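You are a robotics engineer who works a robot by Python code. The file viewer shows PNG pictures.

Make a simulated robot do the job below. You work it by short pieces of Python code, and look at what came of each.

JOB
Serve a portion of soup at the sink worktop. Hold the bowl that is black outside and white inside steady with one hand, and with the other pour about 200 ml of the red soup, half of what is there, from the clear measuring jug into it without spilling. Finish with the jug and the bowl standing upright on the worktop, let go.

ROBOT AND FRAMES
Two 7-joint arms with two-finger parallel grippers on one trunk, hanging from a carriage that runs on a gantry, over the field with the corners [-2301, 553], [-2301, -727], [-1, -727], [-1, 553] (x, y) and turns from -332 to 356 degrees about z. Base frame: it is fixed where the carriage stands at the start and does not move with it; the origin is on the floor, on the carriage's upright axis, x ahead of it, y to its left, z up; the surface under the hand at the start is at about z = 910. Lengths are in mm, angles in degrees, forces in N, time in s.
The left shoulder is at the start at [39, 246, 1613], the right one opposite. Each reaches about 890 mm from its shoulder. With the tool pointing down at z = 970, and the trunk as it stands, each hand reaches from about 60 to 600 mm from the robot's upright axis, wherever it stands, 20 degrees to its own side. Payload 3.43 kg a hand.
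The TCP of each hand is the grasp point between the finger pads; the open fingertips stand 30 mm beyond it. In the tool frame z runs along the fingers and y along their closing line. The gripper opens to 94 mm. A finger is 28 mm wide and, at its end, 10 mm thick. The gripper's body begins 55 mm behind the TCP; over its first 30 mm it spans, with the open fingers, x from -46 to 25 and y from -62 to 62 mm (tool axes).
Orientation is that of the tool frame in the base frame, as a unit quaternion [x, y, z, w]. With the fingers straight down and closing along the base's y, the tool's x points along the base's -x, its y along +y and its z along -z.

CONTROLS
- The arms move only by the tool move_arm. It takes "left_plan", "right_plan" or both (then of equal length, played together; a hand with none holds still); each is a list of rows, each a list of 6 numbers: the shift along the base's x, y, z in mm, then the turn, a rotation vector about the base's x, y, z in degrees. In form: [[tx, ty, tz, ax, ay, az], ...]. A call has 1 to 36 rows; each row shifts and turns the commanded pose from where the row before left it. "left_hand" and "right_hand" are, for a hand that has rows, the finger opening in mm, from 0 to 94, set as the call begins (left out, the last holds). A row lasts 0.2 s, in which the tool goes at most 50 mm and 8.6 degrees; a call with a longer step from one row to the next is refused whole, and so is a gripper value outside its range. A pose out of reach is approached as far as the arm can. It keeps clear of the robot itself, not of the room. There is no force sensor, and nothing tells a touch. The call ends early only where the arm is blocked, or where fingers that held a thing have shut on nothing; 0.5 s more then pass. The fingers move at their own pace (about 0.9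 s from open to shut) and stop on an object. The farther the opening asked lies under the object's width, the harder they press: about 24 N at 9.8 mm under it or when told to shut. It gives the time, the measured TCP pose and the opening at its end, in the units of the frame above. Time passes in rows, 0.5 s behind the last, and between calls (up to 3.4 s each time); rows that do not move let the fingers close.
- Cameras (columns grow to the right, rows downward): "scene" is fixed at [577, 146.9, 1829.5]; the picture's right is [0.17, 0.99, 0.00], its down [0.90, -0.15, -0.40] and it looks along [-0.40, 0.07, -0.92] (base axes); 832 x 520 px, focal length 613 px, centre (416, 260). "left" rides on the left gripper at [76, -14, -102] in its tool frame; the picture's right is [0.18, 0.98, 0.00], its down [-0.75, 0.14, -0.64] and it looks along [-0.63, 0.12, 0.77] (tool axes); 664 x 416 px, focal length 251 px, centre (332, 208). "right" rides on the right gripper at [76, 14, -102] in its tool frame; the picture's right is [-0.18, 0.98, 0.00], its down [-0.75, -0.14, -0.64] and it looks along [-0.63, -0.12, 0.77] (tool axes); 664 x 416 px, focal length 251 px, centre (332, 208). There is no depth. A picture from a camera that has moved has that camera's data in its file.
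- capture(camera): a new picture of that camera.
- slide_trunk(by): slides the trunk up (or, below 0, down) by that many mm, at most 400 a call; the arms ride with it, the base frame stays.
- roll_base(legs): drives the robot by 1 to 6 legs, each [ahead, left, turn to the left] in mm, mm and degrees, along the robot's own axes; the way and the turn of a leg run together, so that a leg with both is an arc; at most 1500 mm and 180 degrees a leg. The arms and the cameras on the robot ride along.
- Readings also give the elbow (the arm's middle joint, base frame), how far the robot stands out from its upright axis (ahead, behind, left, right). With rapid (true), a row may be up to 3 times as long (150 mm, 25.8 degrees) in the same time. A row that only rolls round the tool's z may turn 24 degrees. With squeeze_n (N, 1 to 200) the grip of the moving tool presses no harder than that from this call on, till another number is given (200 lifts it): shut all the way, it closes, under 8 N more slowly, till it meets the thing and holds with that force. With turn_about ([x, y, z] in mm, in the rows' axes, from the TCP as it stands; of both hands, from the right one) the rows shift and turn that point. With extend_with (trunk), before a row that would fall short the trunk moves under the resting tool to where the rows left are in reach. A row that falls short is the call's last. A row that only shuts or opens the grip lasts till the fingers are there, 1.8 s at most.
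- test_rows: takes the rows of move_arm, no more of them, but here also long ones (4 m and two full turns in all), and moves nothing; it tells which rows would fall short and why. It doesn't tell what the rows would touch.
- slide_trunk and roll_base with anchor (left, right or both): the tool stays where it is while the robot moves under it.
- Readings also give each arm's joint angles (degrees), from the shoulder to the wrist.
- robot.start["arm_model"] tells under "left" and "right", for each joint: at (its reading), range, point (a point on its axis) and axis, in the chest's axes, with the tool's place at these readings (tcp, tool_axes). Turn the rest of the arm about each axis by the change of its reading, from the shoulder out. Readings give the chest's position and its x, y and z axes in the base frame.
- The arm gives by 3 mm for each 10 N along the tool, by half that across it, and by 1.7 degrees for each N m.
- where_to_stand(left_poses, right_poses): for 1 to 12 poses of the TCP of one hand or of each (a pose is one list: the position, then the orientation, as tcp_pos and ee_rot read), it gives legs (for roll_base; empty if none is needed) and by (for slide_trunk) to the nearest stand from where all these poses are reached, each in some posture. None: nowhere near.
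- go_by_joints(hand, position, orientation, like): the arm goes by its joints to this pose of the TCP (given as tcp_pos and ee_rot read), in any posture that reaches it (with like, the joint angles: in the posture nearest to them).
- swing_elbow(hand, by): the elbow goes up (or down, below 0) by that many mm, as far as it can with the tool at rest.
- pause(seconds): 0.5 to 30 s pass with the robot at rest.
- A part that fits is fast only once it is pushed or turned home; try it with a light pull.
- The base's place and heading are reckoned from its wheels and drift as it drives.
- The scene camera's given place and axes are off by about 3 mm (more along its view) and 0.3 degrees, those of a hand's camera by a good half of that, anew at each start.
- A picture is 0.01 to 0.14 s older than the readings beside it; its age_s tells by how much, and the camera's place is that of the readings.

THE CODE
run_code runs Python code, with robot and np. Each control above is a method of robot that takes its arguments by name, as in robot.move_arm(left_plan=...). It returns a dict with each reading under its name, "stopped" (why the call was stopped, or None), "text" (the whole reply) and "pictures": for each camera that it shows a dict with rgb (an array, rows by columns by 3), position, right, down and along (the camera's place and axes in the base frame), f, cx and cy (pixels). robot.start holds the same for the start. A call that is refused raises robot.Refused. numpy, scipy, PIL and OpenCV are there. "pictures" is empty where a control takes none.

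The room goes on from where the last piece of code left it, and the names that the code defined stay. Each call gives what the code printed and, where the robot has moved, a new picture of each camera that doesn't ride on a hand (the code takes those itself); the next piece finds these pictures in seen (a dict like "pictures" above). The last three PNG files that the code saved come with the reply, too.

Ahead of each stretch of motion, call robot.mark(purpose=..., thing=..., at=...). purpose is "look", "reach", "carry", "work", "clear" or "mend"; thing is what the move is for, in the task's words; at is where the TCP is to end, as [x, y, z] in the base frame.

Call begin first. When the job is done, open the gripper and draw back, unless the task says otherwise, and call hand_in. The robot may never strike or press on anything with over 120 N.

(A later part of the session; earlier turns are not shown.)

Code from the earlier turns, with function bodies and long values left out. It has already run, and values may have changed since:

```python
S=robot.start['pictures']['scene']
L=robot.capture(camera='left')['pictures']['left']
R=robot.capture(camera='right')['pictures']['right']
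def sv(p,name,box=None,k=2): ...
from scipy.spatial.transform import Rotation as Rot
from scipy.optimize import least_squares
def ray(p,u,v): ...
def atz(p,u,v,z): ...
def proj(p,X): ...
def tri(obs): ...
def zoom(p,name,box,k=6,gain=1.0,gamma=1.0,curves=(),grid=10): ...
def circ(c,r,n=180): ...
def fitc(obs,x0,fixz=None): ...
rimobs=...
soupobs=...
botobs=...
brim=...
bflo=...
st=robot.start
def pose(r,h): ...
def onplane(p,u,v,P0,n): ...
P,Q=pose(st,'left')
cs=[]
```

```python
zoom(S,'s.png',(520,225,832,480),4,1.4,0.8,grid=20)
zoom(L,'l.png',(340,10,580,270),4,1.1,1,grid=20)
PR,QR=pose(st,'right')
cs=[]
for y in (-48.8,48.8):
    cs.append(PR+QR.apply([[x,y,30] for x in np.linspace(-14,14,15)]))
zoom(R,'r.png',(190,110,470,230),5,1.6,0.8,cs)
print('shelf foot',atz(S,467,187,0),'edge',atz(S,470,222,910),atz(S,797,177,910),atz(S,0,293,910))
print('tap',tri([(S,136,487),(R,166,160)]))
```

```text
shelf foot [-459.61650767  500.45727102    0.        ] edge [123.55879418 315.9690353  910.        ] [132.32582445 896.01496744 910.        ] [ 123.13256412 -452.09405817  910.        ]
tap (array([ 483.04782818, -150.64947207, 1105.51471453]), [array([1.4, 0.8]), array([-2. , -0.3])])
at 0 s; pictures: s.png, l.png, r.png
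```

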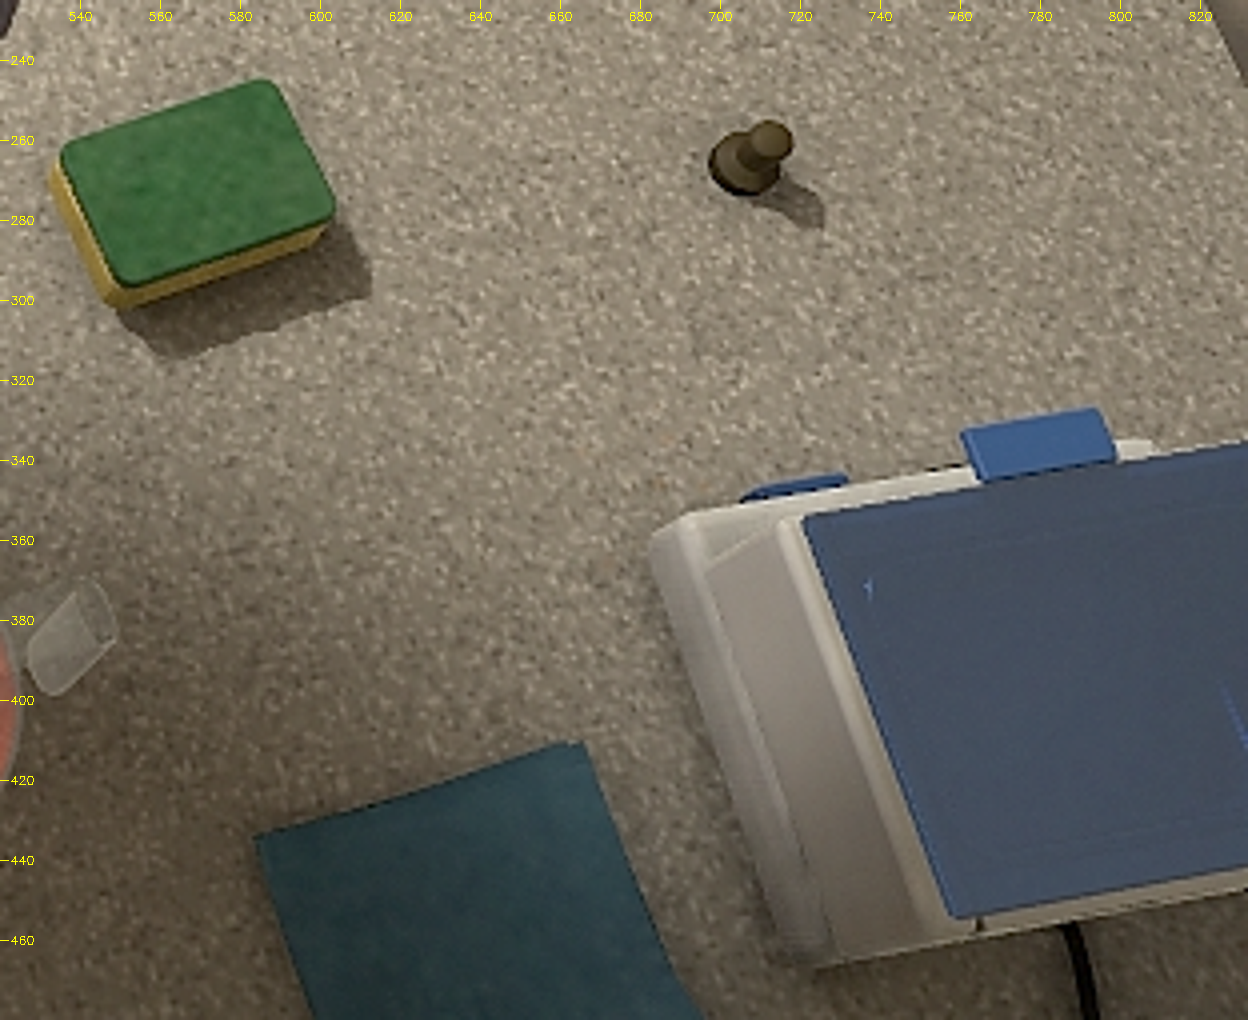

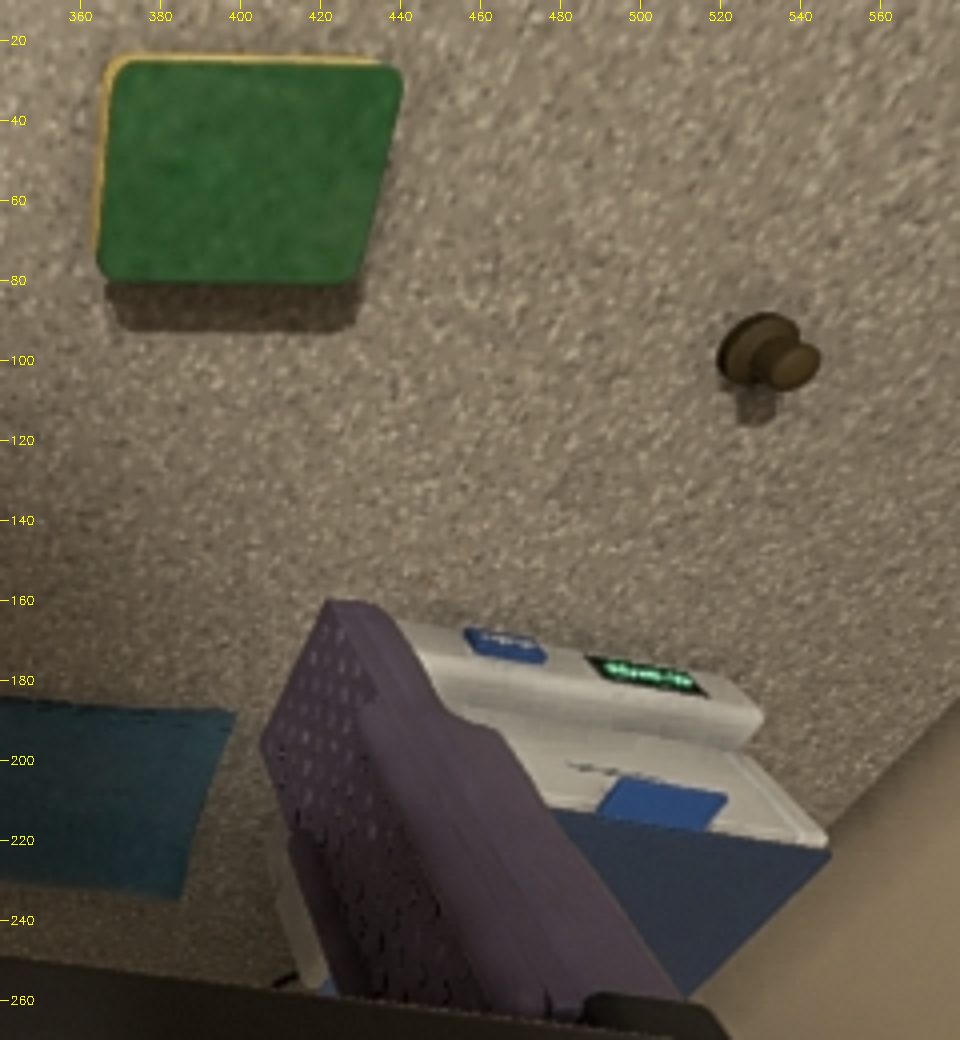

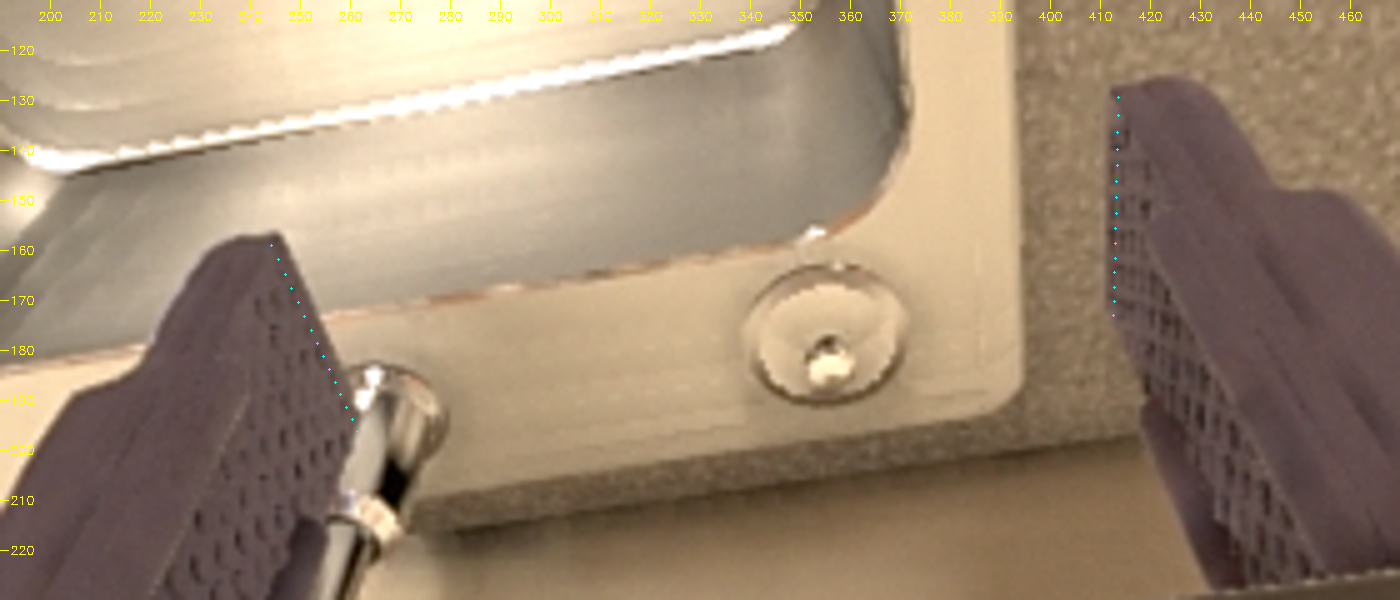

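```python
CAL={'scene':np.zeros(6),'left':np.zeros(6),'right':np.zeros(6)}
S['name']='scene';L['name']='left';R['name']='right'
def corr(p,c=None):
    c=CAL[p['name']] if c is None else c
    M=np.stack([p['right'],p['down'],p['along']],1)
    M2=M@Rot.from_rotvec(np.radians(c[3:])).as_matrix()
    q=dict(p);q['position']=p['position']+M@c[:3];q['right'],q['down'],q['along']=M2.T
    return q
pts={'pawn':[(S,712.5,260.3),(L,538.3,101.5)],
'cl1':[(S,584,434),(L,337,184),(R,602,31)],'cl2':[(S,665.5,410.5),(L,399,188)],'cl3':[(L,331.5,228.5),(R,572,117)],
'sp1':[(S,536,262),(L,369.5,27)],'sp2':[(S,587,245.5),(L,439.5,27.5)],'sp3':[(S,603,279),(L,429,79.5)],'sp4':[(S,551,295.5),(L,365.5,79)],
'tab1':[(S,760.5,332.5),(L,495,204)],'tab2':[(S,794.5,327),(L,521.5,208.5)],
'spout':[(S,423,414),(R,479.5,48)]}
circs={'rim':(rimobs,[440,253,1054,60]),'soup':(soupobs,[440,253,965,52]),'brim':(brim,[251,198,973,76]),'bflo':(bflo,[251,198,915,35])}
known=[(S,P+Q.apply([-14,-48.5,30]),521.5,234.5),(S,P+Q.apply([-14,48.5,30]),603.5,221.5)]
def bundle():
    names=list(CAL)
    x0=np.concatenate([CAL[n] for n in names]+[tri(o)[0] for o in pts.values()]+[np.array(c[1],float) for c in circs.values()])
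    def res(x):
        c={n:x[6*i:6*i+6] for i,n in enumerate(names)}
        cache={}
        def cc(p):
            if id(p) not in cache: cache[id(p)]=corr(p,c[p['name']])
            return cache[id(p)]
        o=list(c['scene']/[3,3,5,.3,.3,.3])+list(c['left']/[2,2,2,.2,.2,.2])+list(c['right']/[2,2,2,.2,.2,.2])
        k=18
        for ob in pts.values():
            for p,u,v in ob: o+=list((proj(cc(p),x[k:k+3])-[u,v])/0.7)
            k+=3
        for ob,_ in circs.values():
            y=x[k:k+4];k+=4
            for p,pp in ob:
                q=cc(p)
                for u,v in pp:
                    X=atz(q,u,v,y[2]);e=X[:2]-y[:2];n=np.linalg.norm(e);e=e/n
                    X0=np.r_[y[:2]+e*y[3],y[2]];a=proj(q,X0);t=proj(q,X0+[-e[1],e[0],0])-a;t/=np.linalg.norm(t)
                    d=np.array([u,v])-a;o.append((d[0]*t[1]-d[1]*t[0])/0.6)
        for p,X,u,v in known: o+=list((proj(cc(p),X)-[u,v])/1.5)
        return np.array(o)
    s=least_squares(res,x0,loss='soft_l1')
    for i,n in enumerate(names): CAL[n]=s.x[6*i:6*i+6];print(n,np.round(CAL[n],2))
    k=18;out={}
    for n in pts: out[n]=s.x[k:k+3];k+=3
    for n in circs: out[n]=s.x[k:k+4];k+=4
    for n in out: print(n,np.round(out[n],1))
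    print('rms',np.sqrt(np.mean(s.fun**2)))
    return out
B=bundle()
Sc,Lc,Rc=corr(S),corr(L),corr(R)
print('handle bottom',tri([(Sc,531,392),(Lc,306,156)]))
print('handle top outer',tri([(Sc,546,377),(Lc,306.5,189)]))
for u,v in [(541.5,369),(549,385.5),(521,376),(535,371)]: print('S',atz(Sc,u,v,1035))
for u,v in [(279,184),(296,184),(278,197.5),(295,197.7)]: print('L',[np.round(atz(Lc,u,v,z),1) for z in (1030,1036,1042)])
print('appl',atz(Sc,721,354,B['tab1'][2]),atz(Sc,691,353,950),atz(Sc,683,360,915))
```

```text
scene [ 0.59  2.26 -0.41  0.06  0.28  0.01]
left [-1.5  -0.7   2.3  -0.03 -0.02 -0.05]
right [-0.19  1.08  0.34 -0.04 -0.15  0.01]
pawn [269.  686.8 932.4]
cl1 [493.7 414.8 909.1]
cl2 [481.2 544.7 906.1]
cl3 [621.  426.6 907.1]
sp1 [226.5 404.2 937.2]
sp2 [210.3 494.8 932.3]
sp3 [271.  506.1 932.2]
sp4 [286.3 414.3 938.3]
tab1 [ 413.2  662.4 1015.4]
tab2 [ 413.8  711.9 1015.4]
spout [ 450.8  181.1 1055.4]
rim [ 441.7  252.9 1053.    60. ]
soup [441.3 253.2 963.9  51.9]
brim [254.1 199.9 975.7  75.2]
bflo [254.6 199.7 916.4  34.5]
rms 0.6186439847350949
handle bottom (array([425.96287643, 345.82879706, 937.939018  ]), [array([-0.7, -0.1]), array([0.5, 0.3])])
handle top outer (array([ 427.08302696,  351.71312703, 1032.41845895]), [array([1.5, 0. ]), array([-1.2, -0.6])])
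S [ 415.86831459  345.98884696 1035.        ]
S [ 438.63749145  350.15941732 1035.        ]
S [ 420.38178605  317.20021962 1035.        ]
S [ 417.02052918  336.90253553 1035.        ]
L [array([ 428.1,  312.6, 1030. ]), array([ 423.8,  313.4, 1036. ]), array([ 419.4,  314.1, 1042. ])]
L [array([ 423.5,  337.3, 1030. ]), array([ 419.2,  337.5, 1036. ]), array([ 415. ,  337.8, 1042. ])]
L [array([ 453.6,  312.4, 1030. ]), array([ 448.8,  313.1, 1036. ]), array([ 444. ,  313.9, 1042. ])]
L [array([ 449.2,  338.1, 1030. ]), array([ 444.5,  338.4, 1036. ]), array([ 439.7,  338.6, 1042. ])]
appl [ 432.79175317  597.40757558 1015.37984228] [412.15492594 590.49862475 950.        ] [413.88907929 592.30531812 915.        ]
at 0 s; pictures: none, as the robot has not moved
```

```python
from scipy.spatial.transform import Slerp
Z=np.array([0,0,1.])
def hd(a): return np.array([np.cos(np.radians(a)),np.sin(np.radians(a)),0])
def frame(z,x):
    z=z/np.linalg.norm(z);x=x-z*(x@z);x/=np.linalg.norm(x);return Rot.from_matrix(np.stack([x,np.cross(z,x),z],1))
def torows(poses):
    return [[float(v) for v in np.r_[b[0]-a[0],np.degrees((b[1]*a[1].inv()).as_rotvec())]] for a,b in zip(poses[:-1],poses[1:])]
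def ease(n,kind='both'):
    t=np.linspace(0,1,n+1)
    if kind=='lin': return t
    v=np.minimum(1,np.minimum(np.arange(n)+0.7,n-np.arange(n)-0.3)/max(1,n*0.25))
    return np.r_[0,np.cumsum(v)/v.sum()].clip(0,1)
def seg(a,b,n,via=None,kind='both'):
    s=ease(n,kind);sl=Slerp([0,1],Rot.concatenate([a[1],b[1]]))
    out=[]
    for t in s:
        cp=[a[0]]+([np.array(v,float) for v in via] if via is not None else [])+[b[0]]
        while len(cp)>1: cp=[p*(1-t)+q*t for p,q in zip(cp[:-1],cp[1:])]
        out.append((cp[0],sl(t)))
    return out
def fk(h,q,chest):
    m=robot.start['arm_model'][h];T=np.eye(4);ptsj=[]
    for i in range(7):
        a=np.array(m['axis'][i]);p=np.array(m['point'][i])
        ptsj.append(T[:3,:3]@p+T[:3,3]+chest)
        Rm=Rot.from_rotvec(a*np.radians(q[i]-m['at'][i])).as_matrix()
        E=np.eye(4);E[:3,:3]=Rm;E[:3,3]=p-Rm@p;T=T@E
    return T[:3,:3]@np.array(m['tcp'])+T[:3,3]+chest,Rot.from_matrix(T[:3,:3]@np.array(m['tool_axes']).T),np.array(ptsj)
def ik(h,ps,q0,chest):
    rg=np.array(robot.start['arm_model'][h]['range']);q=np.array(q0,float);out=[]
    for Pp,Qq in ps:
        def res(x):
            p,r,_=fk(h,x,chest)
            return np.r_[p-Pp,np.degrees((r*Qq.inv()).as_rotvec())*4,(x-q)*0.05,((x-rg.mean(1))/(rg[:,1]-rg[:,0])*2)**3*0.3]
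        s=least_squares(res,np.clip(q,rg[:,0]+.01,rg[:,1]-.01),bounds=(rg[:,0],rg[:,1]));q=s.x;out.append((q.copy(),np.linalg.norm(s.fun[:6])))
    return out
chest=np.array(st['chest position'])
JC=np.array([441.5,253,910.]);ah=98.2;eh=hd(ah);BC=np.array([254.2,199.8,975.7])
ph=np.radians(8)
Qg=frame(-eh*np.cos(ph)-Z*np.sin(ph),Z)
Pg=JC+eh*92+Z*(1027-910)
lip0=JC-eh*72.5+Z*144
def jugpose(lip,yaw,tilt):
    Rr=Rot.from_rotvec(Z*np.radians(yaw))*Rot.from_rotvec(np.cross(Z,-eh)*np.radians(tilt))
    return lip+Rr.apply(Pg-lip0),Rr*Qg
for yaw in (0,-20,-40):
    lp=BC+hd(ah+yaw)*25+Z*28
    path=seg((P,Q),(Pg,Qg),8,kind='lin')+seg((Pg,Qg),jugpose(lp+Z*50,yaw,30),3,kind='lin')[1:]+seg(jugpose(lp+Z*50,yaw,30),jugpose(lp,yaw,76),3,kind='lin')[1:]
    print(yaw,robot.test_rows(left_plan=torows(path))['text'])
    for (q,e),pp in list(zip(ik('left',path,st['left_joint angles'],chest),path))[::2]:
        j=fk('left',q,chest)[2];print(np.round(q),round(e,1),'elb',np.round(j[3]),'j5',np.round(j[4]),'j6',np.round(j[5]))
```

```text
0 left hand would fall short: row 3, 4, 5, 6, 7, 8, 9, 10, 11, 12, 13, 14 (row 3: joint 1 at its end (1 is at the shoulder); short by 15.0 mm and 7.0 degrees; another posture of the arm reaches the last pose; with extend_with the robot looks for a place from which the rows are in reach)
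[-48. 115.  11. 133. -48. -12. 141.] 0.0 elb [ 172.  548. 1692.] j5 [ 297.  378. 1501.] j6 [ 284.  368. 1425.]
[-66. 120.  18. 110. -35.  18. 151.] 0.0 elb [ 212.  535. 1658.] j5 [ 357.  432. 1436.] j6 [ 357.  425. 1358.]
[-66. 123.   5. 102.  -9.  37. 172.] 65.0 elb [ 220.  529. 1660.] j5 [ 341.  491. 1405.] j6 [ 360.  480. 1330.]
[-66. 102.  12. 101. -16.  41. 172.] 165.1 elb [ 122.  575. 1617.] j5 [ 283.  538. 1385.] j6 [ 306.  525. 1312.]
[ 38.  29. -90.  10. -45.  92. 172.] 34.4 elb [ 230.  379. 1366.] j5 [ 389.  498. 1162.] j6 [ 377.  516. 1086.]
[  0.  62. -36.  73. -56.  44. 172.] 0.3 elb [  64.  534. 1436.] j5 [ 275.  559. 1247.] j6 [ 271.  534. 1173.]
[-32.  37.  23. 104. -84.  -8. 172.] 16.5 elb [ -76.  459. 1375.] j5 [ 196.  524. 1322.] j6 [ 208.  468. 1269.]
[-33.   9.  21. 129. -84. -66. 172.] 58.7 elb [-116.  307. 1317.] j5 [ 162.  368. 1336.] j6 [ 187.  298. 1313.]
-20 left hand would fall short: row 3, 4, 5, 6, 7, 8, 9, 10, 11, 12, 13, 14 (row 3: joint 1 at its end (1 is at the shoulder); short by 15.0 mm and 7.0 degrees; another posture of the arm reaches the last pose; with extend_with the robot looks for a place from which the rows are in reach)
[-48. 115.  11. 133. -48. -12. 141.] 0.0 elb [ 172.  548. 1692.] j5 [ 297.  378. 1501.] j6 [ 284.  368. 1425.]
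[-66. 120.  18. 110. -35.  18. 151.] 0.0 elb [ 212.  535. 1658.] j5 [ 357.  432. 1436.] j6 [ 357.  425. 1358.]
[-66. 123.   5. 102.  -9.  37. 172.] 65.0 elb [ 220.  529. 1660.] j5 [ 341.  491. 1405.] j6 [ 360.  480. 1330.]
[-66. 102.  12. 101. -16.  41. 172.] 165.1 elb [ 122.  575. 1617.] j5 [ 283.  538. 1385.] j6 [ 306.  525. 1312.]
[ 38.  29. -90.  10. -45.  92. 172.] 34.4 elb [ 230.  379. 1366.] j5 [ 389.  498. 1162.] j6 [ 377.  516. 1086.]
[ 38.  58. -82.  60. -55.  57. 167.] 0.1 elb [ 167.  517. 1454.] j5 [ 364.  539. 1250.] j6 [ 350.  533. 1173.]
[ -7.  58. -12.  96. -80.   3. 172.] 0.5 elb [  47.  530. 1427.] j5 [ 318.  501. 1344.] j6 [ 308.  459. 1279.]
[-24.  33.   8. 123. -84. -49. 172.] 57.0 elb [ -50.  434. 1345.] j5 [ 232.  395. 1356.] j6 [ 233.  329. 1314.]
-40 left hand would fall short: row 3, 4, 5, 6, 7, 8, 9, 10, 11, 12, 13, 14 (row 3: joint 1 at its end (1 is at the shoulder); short by 15.0 mm and 7.0 degrees; another posture of the arm reaches the last pose; with extend_with the robot looks for a place from which the rows are in reach)
[-48. 115.  11. 133. -48. -12. 141.] 0.0 elb [ 172.  548. 1692.] j5 [ 297.  378. 1501.] j6 [ 284.  368. 1425.]
[-66. 120.  18. 110. -35.  18. 151.] 0.0 elb [ 212.  535. 1658.] j5 [ 357.  432. 1436.] j6 [ 357.  425. 1358.]
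[-66. 123.   5. 102.  -9.  37. 172.] 65.0 elb [ 220.  529. 1660.] j5 [ 341.  491. 1405.] j6 [ 360.  480. 1330.]
[-66. 102.  12. 101. -16.  41. 172.] 165.1 elb [ 122.  575. 1617.] j5 [ 283.  538. 1385.] j6 [ 306.  525. 1312.]
[ 38.  29. -90.  10. -45.  92. 172.] 34.4 elb [ 230.  379. 1366.] j5 [ 389.  498. 1162.] j6 [ 377.  516. 1086.]
[  56.   43. -112.   44.  -56.   73.  158.] 0.1 elb [ 254.  455. 1455.] j5 [ 445.  491. 1247.] j6 [ 426.  511. 1173.]
[  64.   63. -103.   89.  -58.   25.  172.] 0.1 elb [ 200.  532. 1527.] j5 [ 406.  436. 1356.] j6 [ 394.  425. 1280.]
[ -2.  51. -18. 117. -84. -35. 172.] 40.5 elb [  60.  503. 1393.] j5 [ 314.  375. 1382.] j6 [ 295.  324. 1325.]
at 0 s; pictures: scene
```

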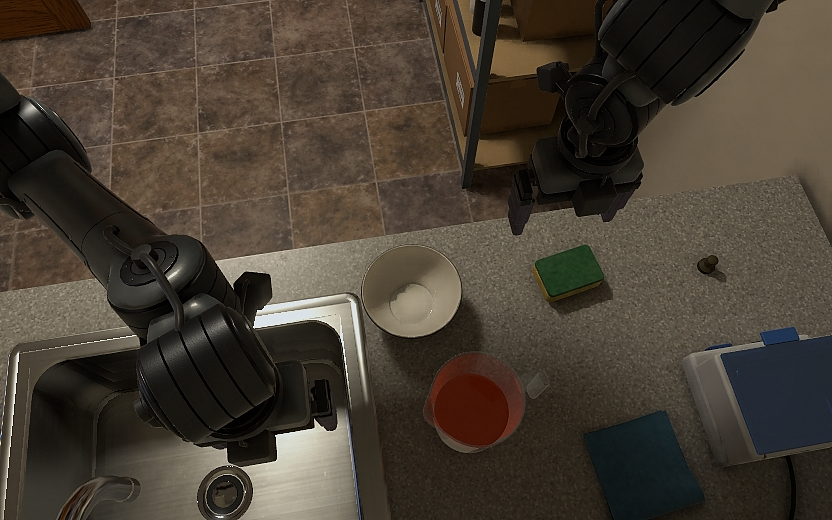

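```python
et=hd(ah-90)
def mk(opt,p):
    p=np.radians(p)
    if opt=='Ab': return JC+eh*92+Z*(1027-910),frame(-eh*np.cos(p)-Z*np.sin(p),-Z)
    if opt=='Cb': z=et*np.cos(p)-Z*np.sin(p);return JC+eh*94+Z*(1003-910)-z*12,frame(z,-Z)
    if opt=='Ct': z=et*np.cos(p)-Z*np.sin(p);return JC+eh*94+Z*(1003-910)-z*12,frame(z,Z)
for opt,p,yaw in [('Ab',10,0),('Ab',10,-30),('Ab',60,-30),('Ab',70,-60),('Cb',20,0),('Cb',20,-40)]:
    Pg,Qg=mk(opt,p)
    lp=BC+hd(ah+yaw)*25+Z*28
    path=seg((P,Q),(Pg,Qg),8,kind='lin')+seg((Pg,Qg),jugpose(lp+Z*70,yaw,30),4,kind='lin')[1:]+seg(jugpose(lp+Z*70,yaw,30),jugpose(lp,yaw,76),4,kind='lin')[1:]
    print(opt,p,yaw,robot.test_rows(left_plan=torows(path))['text'])
    for (q,e),pp in list(zip(ik('left',path,st['left_joint angles'],chest),path))[4::4]:
        j=fk('left',q,chest)[2];print('   ',np.round(q),round(e,1),'elb',np.round(j[3]),'j5',np.round(j[4]),'j6',np.round(j[5]))
```

```text
Ab 10 0 left hand would fall short: row 4, 5, 6, 7, 8, 9, 10, 11, 12, 16 (row 4: joint 1 at its end (1 is at the shoulder); short by 27.0 mm and 11.0 degrees; another posture of the arm reaches the last pose; with extend_with the robot looks for a place from which the rows are in reach)
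    [-66. 109.   0. 111.  10.  11.  81.] 34.2 elb [ 154.  565. 1631.] j5 [ 246.  498. 1370.] j6 [ 280.  467. 1306.]
    [-66. 108.   2. 103.  14.  35.  47.] 216.9 elb [ 146.  568. 1627.] j5 [ 260.  536. 1368.] j6 [ 305.  513. 1308.]
    [-66.  95.  -1. 105.  -6.  35.  22.] 7.4 elb [  76.  583. 1596.] j5 [ 183.  541. 1336.] j6 [ 204.  522. 1262.]
    [-66. 147.   0. 134.  -9. -21.  71.] 20.7 elb [ 310.  431. 1700.] j5 [ 269.  334. 1436.] j6 [ 244.  315. 1364.]
Ab 10 -30 left hand would fall short: row 4, 5, 6, 7, 8, 9, 10, 11, 12, 13, 14, 15, 16 (row 4: joint 1 at its end (1 is at the shoulder); short by 27.0 mm and 11.0 degrees; another posture of the arm reaches the last pose; with extend_with the robot looks for a place from which the rows are in reach)
    [-66. 109.   0. 111.  10.  11.  81.] 34.2 elb [ 154.  565. 1631.] j5 [ 246.  498. 1370.] j6 [ 280.  467. 1306.]
    [-66. 108.   2. 103.  14.  35.  47.] 216.9 elb [ 146.  568. 1627.] j5 [ 260.  536. 1368.] j6 [ 305.  513. 1308.]
    [-66. 123.  -0. 102.  -3.  42.  21.] 60.7 elb [ 221.  529. 1660.] j5 [ 321.  508. 1395.] j6 [ 341.  497. 1320.]
    [-66. 147.   7. 128. -15. -13.  45.] 18.3 elb [ 313.  426. 1702.] j5 [ 310.  322. 1437.] j6 [ 293.  308. 1362.]
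Ab 60 -30 left hand would fall short: row 4, 5, 6, 7, 8, 9, 10, 11, 12, 13, 14, 15, 16 (row 4: joint 1 at its end (1 is at the shoulder); short by 20.0 mm and 6.0 degrees; the last pose is in reach with the trunk moved by -100.0 mm; with extend_with the robot looks for a place from which the rows are in reach)
    [-66. 133.   0. 114.  -2.  -3.  96.] 20.5 elb [ 263.  492. 1679.] j5 [ 319.  428. 1407.] j6 [ 326.  407. 1333.]
    [-66. 132.   0. 107.   4.  10.  56.] 145.4 elb [ 259.  496. 1677.] j5 [ 342.  458. 1408.] j6 [ 363.  438. 1335.]
    [-66. 143.   0. 118. -13.  -8.  35.] 20.8 elb [ 298.  450. 1695.] j5 [ 327.  385. 1419.] j6 [ 318.  377. 1342.]
    [-66. 147.  19. 137. -52. -35.  64.] 133.3 elb [ 315.  421. 1704.] j5 [ 293.  262. 1469.] j6 [ 263.  283. 1400.]
Ab 70 -60 left hand would fall short: row 4, 5, 6, 7, 8, 9, 10, 11, 12, 13, 14, 15, 16 (row 4: joint 1 at its end (1 is at the shoulder); short by 23.0 mm and 7.0 degrees; another posture of the arm reaches the last pose; with extend_with the robot looks for a place from which the rows are in reach)
    [-66. 139.   0. 115.  -5.  -4. 101.] 21.7 elb [ 284.  469. 1688.] j5 [ 332.  410. 1414.] j6 [ 335.  393. 1338.]
    [-66. 138.   0. 108.   1.   6.  60.] 140.0 elb [ 282.  471. 1688.] j5 [ 357.  434. 1416.] j6 [ 372.  417. 1341.]
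    [-66. 147.  10. 117. -20. -14.  13.] 48.8 elb [ 314.  425. 1702.] j5 [ 366.  329. 1439.] j6 [ 361.  323. 1362.]
    [-66. 147.   4. 140.  -9. -67.   3.] 137.2 elb [ 312.  428. 1701.] j5 [ 252.  310. 1449.] j6 [ 223.  285. 1381.]
Cb 20 0 left hand would fall short: row 3, 4, 5, 6, 7, 8, 9, 10, 11, 12, 13, 14, 15, 16 (row 3: joint 1 at its end (1 is at the shoulder); short by 19.0 mm and 5.0 degrees; another posture of the arm reaches the last pose; with extend_with the robot looks for a place from which the rows are in reach)
    [-66. 116.  -1. 125.   8. -37. 114.] 57.4 elb [ 188.  549. 1646.] j5 [ 232.  427. 1393.] j6 [ 248.  382. 1331.]
    [-66.  91.  -1. 118.  25. -20.  82.] 220.4 elb [  56.  584. 1587.] j5 [ 158.  478. 1343.] j6 [ 213.  444. 1299.]
    [-47.  42. -34. 106.  65.   1.   8.] 0.0 elb [-136.  457. 1413.] j5 [ -27.  307. 1197.] j6 [  43.  331. 1173.]
    [-38.  25. -43. 105.  80.  11. -51.] 0.0 elb [-138.  371. 1352.] j5 [  -4.  179. 1190.] j6 [  60.  220. 1170.]
Cb 20 -40 left hand would fall short: row 3, 4, 5, 6, 7, 8, 9, 10, 11, 12, 13, 14, 15, 16 (row 3: joint 1 at its end (1 is at the shoulder); short by 19.0 mm and 5.0 degrees; another posture of the arm reaches the last pose; with extend_with the robot looks for a place from which the rows are in reach)
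    [-66. 116.  -1. 125.   8. -37. 114.] 57.4 elb [ 188.  549. 1646.] j5 [ 232.  427. 1393.] j6 [ 248.  382. 1331.]
    [-66.  91.  -1. 118.  25. -20.  82.] 220.4 elb [  56.  584. 1587.] j5 [ 158.  478. 1343.] j6 [ 213.  444. 1299.]
    [-27.  62. -39.  98.  35.  16.  17.] 0.0 elb [ -19.  535. 1446.] j5 [ 108.  446. 1208.] j6 [ 177.  436. 1173.]
    [-30.  53. -47. 105.  55.  17. -38.] 0.0 elb [ -53.  501. 1409.] j5 [  44.  342. 1193.] j6 [ 118.  340. 1170.]
at 0 s; pictures: scene
```

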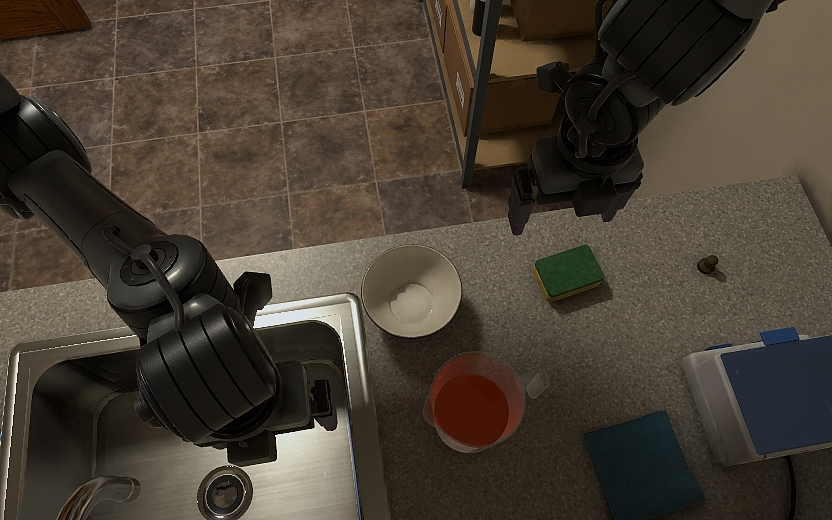

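```python
AM={h:{k:np.array(v,float) for k,v in robot.start['arm_model'][h].items()} for h in ('left','right')}
def fk(h,q,chest):
    m=AM[h];Rm=np.eye(3);t=np.zeros(3);pj=[]
    for i in range(7):
        a=m['axis'][i];a=a/np.linalg.norm(a);p=m['point'][i];pj.append(Rm@p+t+chest)
        th=np.radians(q[i]-m['at'][i]);K=np.array([[0,-a[2],a[1]],[a[2],0,-a[0]],[-a[1],a[0],0]])
        E=np.eye(3)+np.sin(th)*K+(1-np.cos(th))*K@K
        t=t+Rm@(p-E@p);Rm=Rm@E
    return Rm@m['tcp']+t+chest,Rot.from_matrix(Rm@m['tool_axes'].T),np.array(pj)
def best(h,ps,q0,chest):
    rg=AM[h]['range']
    def res(x):
        p,r,_=fk(h,x,chest);mg=np.minimum(x-rg[:,0],rg[:,1]-x)
        return np.r_[p-ps[0],np.degrees((r*ps[1].inv()).as_rotvec())*4,3*np.exp(-mg/25)]
    s=least_squares(res,q0,bounds=(rg[:,0],rg[:,1]),max_nfev=150)
    return s.x,np.linalg.norm(s.fun[:6]),np.minimum(s.x-rg[:,0],rg[:,1]-s.x).min()
def mk(opt,p):
    p=np.radians(p)
    if opt[0]=='A': return JC+eh*92+Z*(1027-910),frame(-eh*np.cos(p)-Z*np.sin(p),-Z if opt=='Ab' else Z)
    z=et*np.cos(p)-Z*np.sin(p);return JC+eh*94+Z*(1003-910)-z*12,frame(z,-Z if opt=='Cb' else Z)
for dz in (0,-120):
  ch=chest+[0,0,dz]
  for opt,p,yaw,j7 in [('At',10,0,-160),('At',10,-30,-160),('Ab',10,-20,0),('Cb',18,-30,30),('Ct',18,-30,170)]:
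    Pg,Qg=mk(opt,p)
    lp=BC+hd(ah+yaw)*25+Z*28
    q=np.array([0,40,-20,70,0,30,j7],float);print(dz,opt,p,yaw)
    for ps in [(Pg,Qg),jugpose(lp+Z*70,yaw,30),jugpose(lp,yaw,74)]:
        q,e,mg=best('left',ps,q,ch);j=fk('left',q,ch)[2];print('   ',np.round(q),round(e,1),round(mg),'elb',np.round(j[3]),'j5',np.round(j[4]),'j6',np.round(j[5]))
```

```text
0 At 10 0
    [  33.   29.  -89.   11.    0.   93. -145.] 13.7 9 elb [ 210.  381. 1353.] j5 [ 352.  499. 1136.] j6 [ 393.  523. 1074.]
    [  29.   88.  -91.  103.  -15.   35. -162.] 0.0 10 elb [  58.  583. 1577.] j5 [ 191.  542. 1329.] j6 [ 208.  523. 1255.]
    [  55.   75.  -98.  130.  -55.  -30. -128.] 0.0 14 elb [ 133.  564. 1542.] j5 [ 264.  349. 1408.] j6 [ 238.  315. 1343.]
0 At 10 -30
    [  33.   29.  -89.   11.    0.   93. -145.] 13.7 9 elb [ 210.  381. 1353.] j5 [ 352.  499. 1136.] j6 [ 393.  523. 1074.]
    [  53.   43. -147.   33.   84.   81.  -83.] 56.3 0 elb [ 230.  462. 1435.] j5 [ 351.  582. 1207.] j6 [ 415.  537. 1206.]
    [  47.   19. -147.    2.   84.  104.  -55.] 208.2 0 elb [ 259.  341. 1373.] j5 [ 465.  447. 1207.] j6 [ 515.  388. 1218.]
0 Ab 10 -20
    [ 33.  29. -89.  11.   0.  93.  34.] 13.7 9 elb [ 210.  381. 1353.] j5 [ 352.  499. 1136.] j6 [ 393.  523. 1074.]
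    [  50.   48. -147.   38.   84.   74.   95.] 70.9 0 elb [ 206.  484. 1438.] j5 [ 295.  609. 1198.] j6 [ 362.  568. 1192.]
    [  45.   21. -147.    2.   84.  101.  131.] 218.1 0 elb [ 250.  352. 1369.] j5 [ 448.  465. 1199.] j6 [ 499.  407. 1207.]
0 Cb 18 -30
    [-15.  25. -30.  74.  36.   7.  37.] 0.0 48 elb [ -13.  375. 1304.] j5 [ 168.  303. 1096.] j6 [ 238.  319. 1065.]
    [-28.  62. -46.  98.  49.  11.  20.] 0.0 35 elb [ -28.  532. 1444.] j5 [  64.  427. 1197.] j6 [ 137.  423. 1167.]
    [-39.  44. -36. 106.  53.  18. -41.] 0.0 27 elb [-101.  469. 1399.] j5 [  25.  319. 1193.] j6 [  98.  327. 1167.]
0 Ct 18 -30
    [-11. -16.  41.  74. -32.   8. 158.] 0.1 7 elb [   0.  174. 1283.] j5 [ 168.  313. 1099.] j6 [ 238.  319. 1065.]
    [-35.   2.  35.  99. -46.  13. 150.] 0.0 22 elb [-132.  274. 1321.] j5 [  69.  438. 1204.] j6 [ 137.  423. 1167.]
    [-41.  42. -31. 106.  48.  19. 138.] 0.0 25 elb [-115.  459. 1399.] j5 [  26.  319. 1195.] j6 [  98.  327. 1167.]
-120 At 10 0
    [  42.   58.  -99.   60.   21.   74. -123.] 0.0 41 elb [ 175.  515. 1337.] j5 [ 338.  535. 1104.] j6 [ 402.  529. 1060.]
    [ -16.  113.  -52.  120.    5.   38. -147.] 0.0 24 elb [  87.  567. 1593.] j5 [ 179.  540. 1325.] j6 [ 208.  523. 1255.]
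    [ -66.  103.   42.  144.  -65.  -13. -111.] 10.9 0 elb [ 136.  570. 1512.] j5 [ 265.  337. 1413.] j6 [ 249.  319. 1338.]
-120 At 10 -30
    [  42.   58.  -99.   60.   21.   74. -123.] 0.0 41 elb [ 175.  515. 1337.] j5 [ 338.  535. 1104.] j6 [ 402.  529. 1060.]
    [ 110.   73. -147.  101.  -47.   49. -172.] 15.5 0 elb [ 158.  563. 1509.] j5 [ 372.  497. 1333.] j6 [ 377.  494. 1255.]
    [ 100.   71. -119.  137.  -70.   -7. -139.] 0.1 7 elb [ 175.  557. 1502.] j5 [ 309.  320. 1420.] j6 [ 297.  308. 1343.]
-120 Ab 10 -20
    [ 39.  58. -86.  61. -11.  74.  32.] 0.0 41 elb [ 169.  517. 1336.] j5 [ 360.  534. 1126.] j6 [ 402.  529. 1060.]
    [ 56.  88. -86. 104. -59.  42.   4.] 0.0 25 elb [  77.  582. 1471.] j5 [ 320.  531. 1332.] j6 [ 321.  519. 1255.]
    [  98.   75. -117.  140.  -71.  -10.   50.] 0.1 4 elb [ 154.  565. 1495.] j5 [ 291.  328. 1419.] j6 [ 278.  314. 1343.]
-120 Cb 18 -30
    [-23.  39. -30. 103.  40. -11.  34.] 0.0 41 elb [ -41.  446. 1231.] j5 [ 161.  316. 1077.] j6 [ 238.  319. 1065.]
    [-19.  85. -65. 121.  64.  -1.  22.] 0.0 20 elb [  32.  580. 1433.] j5 [  63.  440. 1187.] j6 [ 137.  423. 1167.]
    [-44.  63. -41. 130.  66.   6. -45.] 0.0 14 elb [ -61.  539. 1354.] j5 [  21.  329. 1181.] j6 [  98.  327. 1167.]
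-120 Ct 18 -30
    [-21. -19.  33. 104. -26.  -7. 170.] 0.1 2 elb [ -54.  151. 1180.] j5 [ 162.  306. 1080.] j6 [ 238.  319. 1065.]
    [-36.  -4.  46. 122. -55.   2. 164.] 0.1 8 elb [-146.  246. 1208.] j5 [  64.  439. 1190.] j6 [ 137.  423. 1167.]
    [-57.  -3.  21. 132. -19.  13. 116.] 0.1 9 elb [-230.  241. 1285.] j5 [  24.  329. 1191.] j6 [  98.  327. 1167.]
at 0 s; pictures: none, as the robot has not moved
```

```python
for u,v in [(178,229),(511,270),(150,309),(545,343)]:
    print([np.round(Q.inv().apply(onplane(Lc,u,v,P+Q.apply([0,0,z]),Z)-P),1) for z in (-55,-75)])
ph=np.radians(20);zt=et*np.cos(ph)-Z*np.sin(ph)
Qg=frame(zt,-Z);Pg=JC+eh*94.5+Z*(998-910)-zt*10
Ppre=Pg-zt*75+Z*25
print(Pg,Ppre,Qg.as_quat())
qpre,e,mg=best('left',(Ppre,Qg),np.array([-15,25,-30,74,36,7,37.]),chest);print(np.round(qpre),e,mg)
q0=np.array(st['left_joint angles'])
for t in np.linspace(0,1,11):
    p,r,j=fk('left',q0+(qpre-q0)*t,chest);print(np.round(p),'cam',np.round(p+r.apply([76,-14,-102])),'elb',np.round(j[3]))
ab=258;eb=hd(ab);sl=np.radians(22)
zb=-Z*np.cos(sl)-eb*np.sin(sl)
Qb=frame(zb,hd(ab-90));Pb=BC+eb*73.5-zb*10
Pbpre=Pb-zb*60
pathR=seg((PR,QR),(Pbpre,Qb),10,via=[Pbpre-zb*70])+seg((Pbpre,Qb),(Pb,Qb),4)[1:]
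print(Pb,robot.test_rows(right_plan=torows(pathR))['text'])
```

```text
[array([ 23.5, -47.9, -55. ]), array([ 46.1, -34.6, -75. ])]
[array([ 23.7,  49.1, -55. ]), array([ 46.2,  21.1, -75. ])]
[array([-22. , -66.4, -55. ]), array([ 20. , -45.3, -75. ])]
[array([-21.2,  97.6, -55. ]), array([ 20.4,  48.9, -75. ])]
[ 418.72071156  345.19358026 1001.42020143] [ 348.96430503  335.14152852 1052.07171218] [-0.05856728  0.81705566  0.04100925  0.57210853]
[-27.  33. -32.  92.  42.  -0.  35.] 0.0050515159870914445 38.88952406072781
[ 283.  366. 1236.] cam [ 207.  352. 1337.] elb [ 173.  548. 1692.]
[ 304.  360. 1217.] cam [ 218.  360. 1313.] elb [ 136.  567. 1664.]
[ 326.  360. 1202.] cam [ 229.  368. 1285.] elb [  99.  579. 1632.]
[ 347.  365. 1187.] cam [ 238.  377. 1253.] elb [  65.  584. 1596.]
[ 364.  373. 1172.] cam [ 245.  383. 1219.] elb [  32.  580. 1557.]
[ 374.  381. 1154.] cam [ 250.  386. 1182.] elb [   4.  570. 1518.]
[ 379.  387. 1134.] cam [ 251.  384. 1145.] elb [ -21.  551. 1478.]
[ 377.  388. 1113.] cam [ 250.  376. 1107.] elb [ -41.  526. 1439.]
[ 371.  380. 1091.] cam [ 246.  360. 1072.] elb [ -56.  494. 1402.]
[ 361.  363. 1069.] cam [ 239.  336. 1040.] elb [ -66.  457. 1369.]
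[ 349.  335. 1052.] cam [ 230.  304. 1016.] elb [ -71.  415. 1340.]
[238.13963982 124.24194594 984.97183855] every row is in reach
at 0 s; pictures: scene
```

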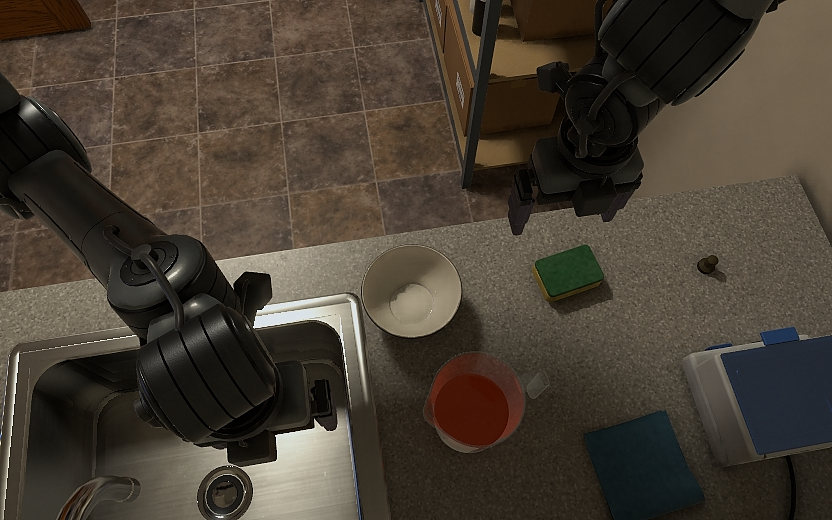

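```python
Ppre=Pg-zt*110+Z*10+eh*3
qpre,e,mg=best('left',(Ppre,Qg),qpre,chest);print(Ppre,np.round(qpre),mg)
robot.mark(purpose='reach',thing='clear measuring jug',at=[float(v) for v in Pg])
r=robot.go_by_joints(hand='left',position=[float(v) for v in Ppre],orientation=[float(v) for v in Qg.as_quat()],like=[float(v) for v in qpre])
print(r['text'])
def cap(n):
    c=robot.capture(camera=n);p=c['pictures'][n];p['name']=n;return p
L1=cap('left')
def handle_pts():
    o=[]
    for t in (-11,11):
        o+=[JC+eh*rr+et*t+Z*(1038-910) for rr in np.arange(60,92,3)]
        o+=[JC+eh*rr+et*t+Z*(z-910) for rr in (90.5,98.5) for z in np.arange(936,1030,4)]
    return np.array(o)
cs=[circ(B['rim'][:3],B['rim'][3]),circ(B['soup'][:3],B['soup'][3]),circ(JC,50),handle_pts()]
zoom(corr(L1),'l.png',(0,0,664,416),2,1.1,1,cs,grid=40)
```

```text
[ 315.98342851  333.41989973 1049.0424172 ] [-31.  33. -32.  93.  45.   2.  35.] 35.11807396910956
time_s: 3.5
left_tcp_pos: [316.8, 334.7, 1049.0]
left_ee_rot: [-0.058, 0.818, 0.04, 0.571]
left_opening: 94.0
left_joint angles: [-31.3, 32.6, -31.6, 93.6, 43.7, 2.4, 34.3]
left_elbow: [-89.5, 415.2, 1351.6]
right_tcp_pos: [462.7, 32.9, 1240.0]
right_ee_rot: [0.0, 1.0, 0.0, 0.0]
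right_opening: 94.2
right_joint angles: [22.3, -9.6, -37.4, 89.7, 15.6, -113.9, 23.8]
right_elbow: [185.2, -171.0, 1317.2]
trunk travel left (down, up): [-766.0, 15.0]
robot x, y, heading: [0.2, 2.2, 0.1]
stands out: [514.0, 172.0, 498.0, 312.0]
chest position: [-0.7, 0.6, 1614.2]
chest axes: [[1.0, 0.0, 0.0], [0.0, 1.0, 0.0001], [0.0, -0.0001, 1.0]]
at 4 s; pictures: scene, l.png
```

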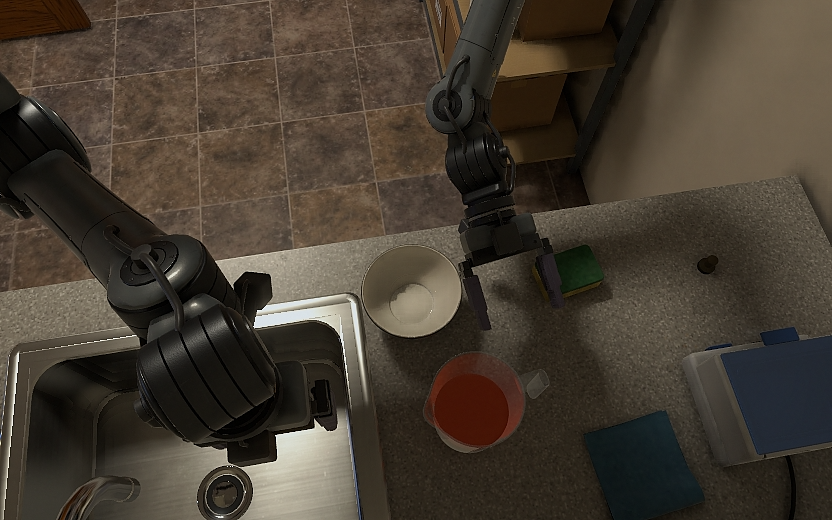

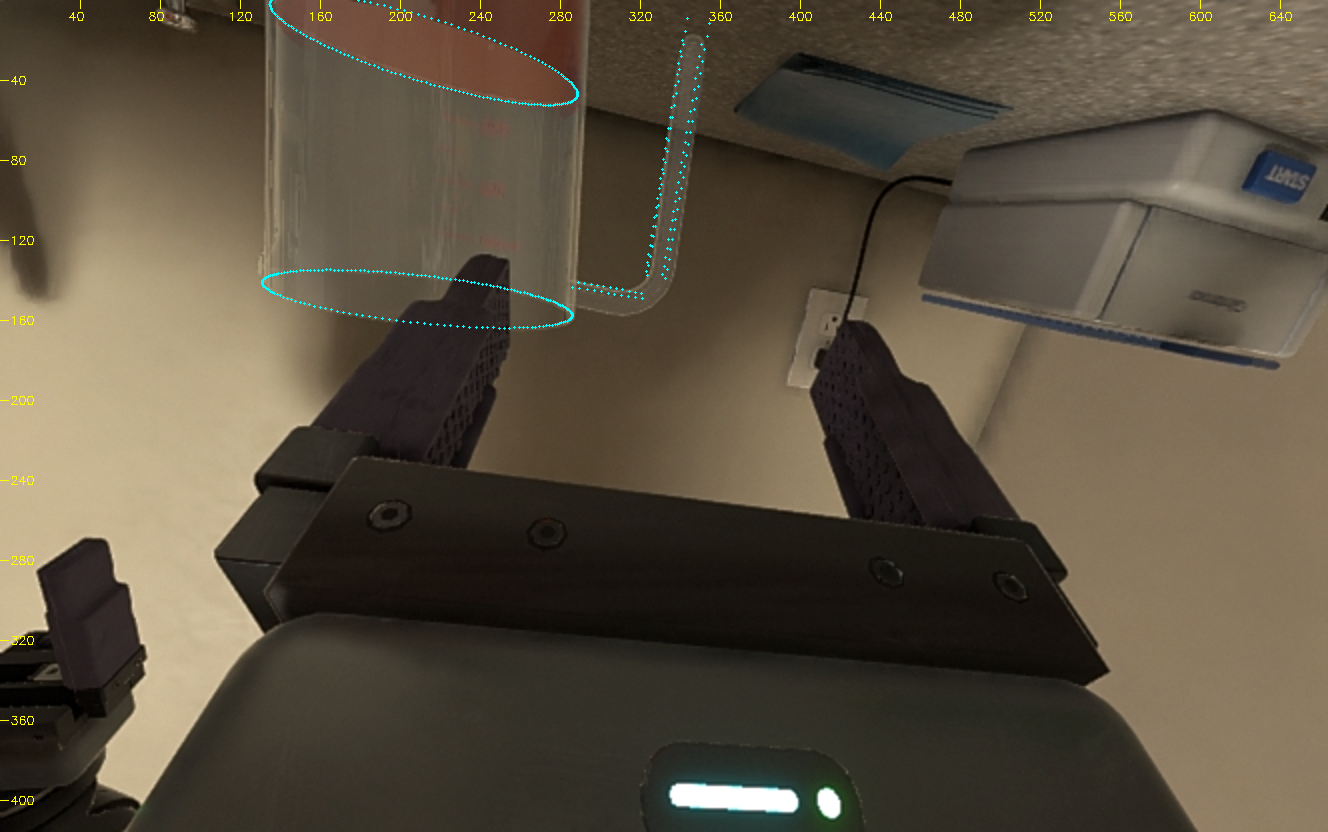

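```python
L1c=corr(L1)
zoom(L1c,'l.png',(115,0,375,180),5.5,1.7,1,grid=10)
def jl(p,u,v,t=0):
    X=onplane(p,u,v,JC+et*t,et);return np.round([(X-JC)@eh,X[2]],1)
print(np.round([(L1c['position']-JC)@eh,(L1c['position']-JC)@et,L1c['position'][2]],1))
```

```text
[  81.8 -232.5 1012.4]
at 4 s; pictures: l.png
```

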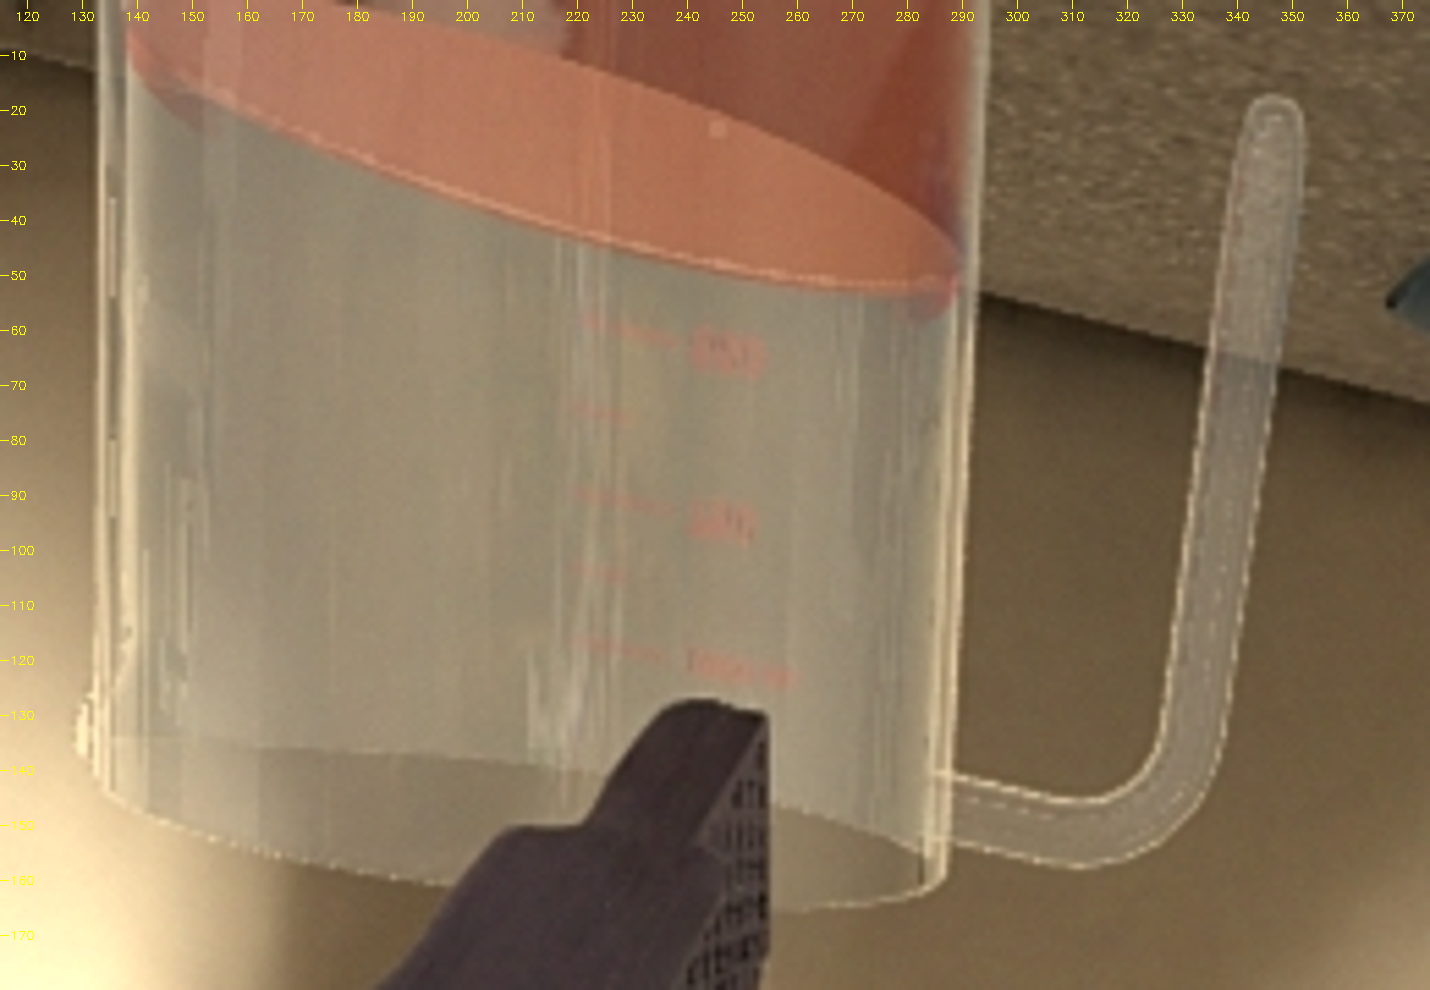

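```python
print('inner',[jl(L1c,u,v,-3) for u,v in [(340,28),(336,60),(331,95),(326.5,128)]])
print('outer',[jl(L1c,u,v,-3) for u,v in [(352.5,29),(348.5,61),(343,97),(338,130)]])
print('under',[jl(L1c,u,v,3) for u,v in [(289,141),(310,145.5),(320,143)]],'top',[jl(L1c,u,v,-3) for u,v in [(288,153),(311,157.7)]],'end',jl(L1c,346,17.5,-8))
# wall silhouettes: distance of ray from the axis
def sil(p,u,v,C=JC):
    d=ray(p,u,v);o=p['position'];s=((C[:2]-o[:2])@d[:2])/(d[:2]@d[:2]);X=o+s*d;return np.round([np.hypot(*(X[:2]-C[:2])),X[2]],1)
print('wall h',[sil(L1c,u,v) for u,v in [(295.3,2),(293,50),(290.5,100),(288,150),(287,159)]])
print('wall s',[sil(L1c,u,v) for u,v in [(132.3,2),(132.7,50),(133,100)]])
print('soup',sil(L1c,289.5,47),sil(L1c,138,5))
def oncyl(p,u,v,rad,near=True):
    d=ray(p,u,v);o=p['position']-JC;a=d[:2]@d[:2];b=o[:2]@d[:2];c=o[:2]@o[:2]-rad**2
    s=(-b+(-1 if near else 1)*np.sqrt(b*b-a*c))/a;return p['position']+s*d
print('marks',[oncyl(L1c,u,v,rr)[2] for u,v,rr in [(226,58.5,55.5),(225,75,56.3),(225,90,57),(225,104,57.8),(225,117,58.5)]])
print('soup near/far',oncyl(L1c,226,13,52)[2],oncyl(L1c,226,45.5,52,False)[2])
print('rim near/far',oncyl(L1c,190,160.3,60)[2],oncyl(L1c,190,136.7,60,False)[2])
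```

```text
inner [array([ 90.3, 945.7]), array([ 91.1, 967.6]), array([ 91.5, 993.6]), array([  92.1, 1020.2])]
outer [array([ 99.9, 944.5]), array([101.1, 966.4]), array([101.7, 993.3]), array([ 102.3, 1020.2])]
under [array([  60.9, 1037.2]), array([  80.1, 1038. ]), array([  88.7, 1034.3])] top [array([  61.7, 1047.1]), array([  82.5, 1047.9])] end [ 93.3 939.7]
wall h [array([ 53.7, 932.8]), array([ 55.8, 965.2]), array([  58.2, 1003. ]), array([  60.9, 1045.6]), array([  60.9, 1054. ])]
wall s [array([ 53. , 964.3]), array([ 54.7, 992.1]), array([  56.7, 1023.9])]
soup [ 52.8 963.6] [ 50.1 964.8]
marks [np.float64(988.6686998977195), np.float64(998.0651230031849), np.float64(1006.7388646591355), np.float64(1015.070722793706), np.float64(1023.0153449434389)]
soup near/far 964.2109982853013 964.4609593947375
rim near/far 1053.8301942230355 1053.9711209189886
at 4 s; pictures: none, as the robot has not moved
```

```python
CMD={'left':(Ppre.copy(),Qg),'right':(PR.copy(),QR)}
JC=JC+eh*1.3
ph=np.radians(27);up=Z+0.027*eh;up/=np.linalg.norm(up)
zt=et*np.cos(ph)-up*np.sin(ph)
Qg=frame(zt,-up);Pg=JC+eh*95.5+Z*(1002-910)-zt*12
def play(left=None,right=None,**kw):
    a={}
    if left: a['left_plan']=torows(left)
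    if right: a['right_plan']=torows(right)
    t=robot.test_rows(**a)['text']
    if 'every row is in reach' not in t: print('NOT RUN',t);return None
    r=robot.move_arm(**a,**kw)
    print('t',r['time_s'],'stopped',r['stopped'])
    for h,pp in (('left',left),('right',right)):
        if pp:
            CMD[h]=pp[-1];p,q=pose(r,h)
            print(h,p,'err',np.round(p-pp[-1][0],1),np.round(np.degrees((q*pp[-1][1].inv()).as_rotvec()),2),'open',r[h+'_opening'],r[h+'_joint angles'],r[h+'_elbow'])
    return r
Pbpre=Pb-zb*45
pl=seg(CMD['left'],(Pg-zt*58,Qg),12)
pr=seg(CMD['right'],(Pbpre,Qb),12,via=[Pbpre-zb*130])
robot.mark(purpose='reach',thing='bowl and clear measuring jug',at=[float(v) for v in Pb])
r=play(pl,pr,left_hand=30,right_hand=34)
L2=cap('left');R2=cap('right')
def handle_pts():
    o=[]
    for t in (0,):
        o+=[JC+eh*rr+et*t+Z*(z-910) for rr in np.arange(60,86,3) for z in (1037.5,1047.5)]
        o+=[JC+eh*(rr+0.027*(z-1002))+et*t+Z*(z-910) for rr in (90.5,100.5) for z in np.arange(940,1030,4)]
    return np.array(o)
cs=[circ(JC+Z*144,60),circ(JC+Z*54.3,51.5),circ(JC,50.8),handle_pts(),circ(BC,75.2),circ(B['bflo'][:3],34.5)]
zoom(corr(L2),'l.png',(0,0,664,416),2,1.2,1,cs,grid=40)
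zoom(corr(R2),'r.png',(0,0,664,416),2,1.1,1,cs,grid=40)
```

```text
t 6.4 stopped None
left [ 366.4  340.5 1033.6] err [ 0.6 -0.3 -0.2] [0.   0.1  0.01] open 30.2 [-24.6, 33.5, -29.8, 91.8, 34.0, -7.2, 37.3] [-59.5, 421.2, 1336.4]
right [ 234.5  107.  1027.3] err [-0.1 -0.8  0.6] [ 0.02 -0.11 -0.07] open 34.3 [-20.8, -8.2, -38.4, 92.2, 7.8, -64.1, 36.8] [-57.0, -176.5, 1296.0]
at 6 s; pictures: scene, l.png, r.png
```

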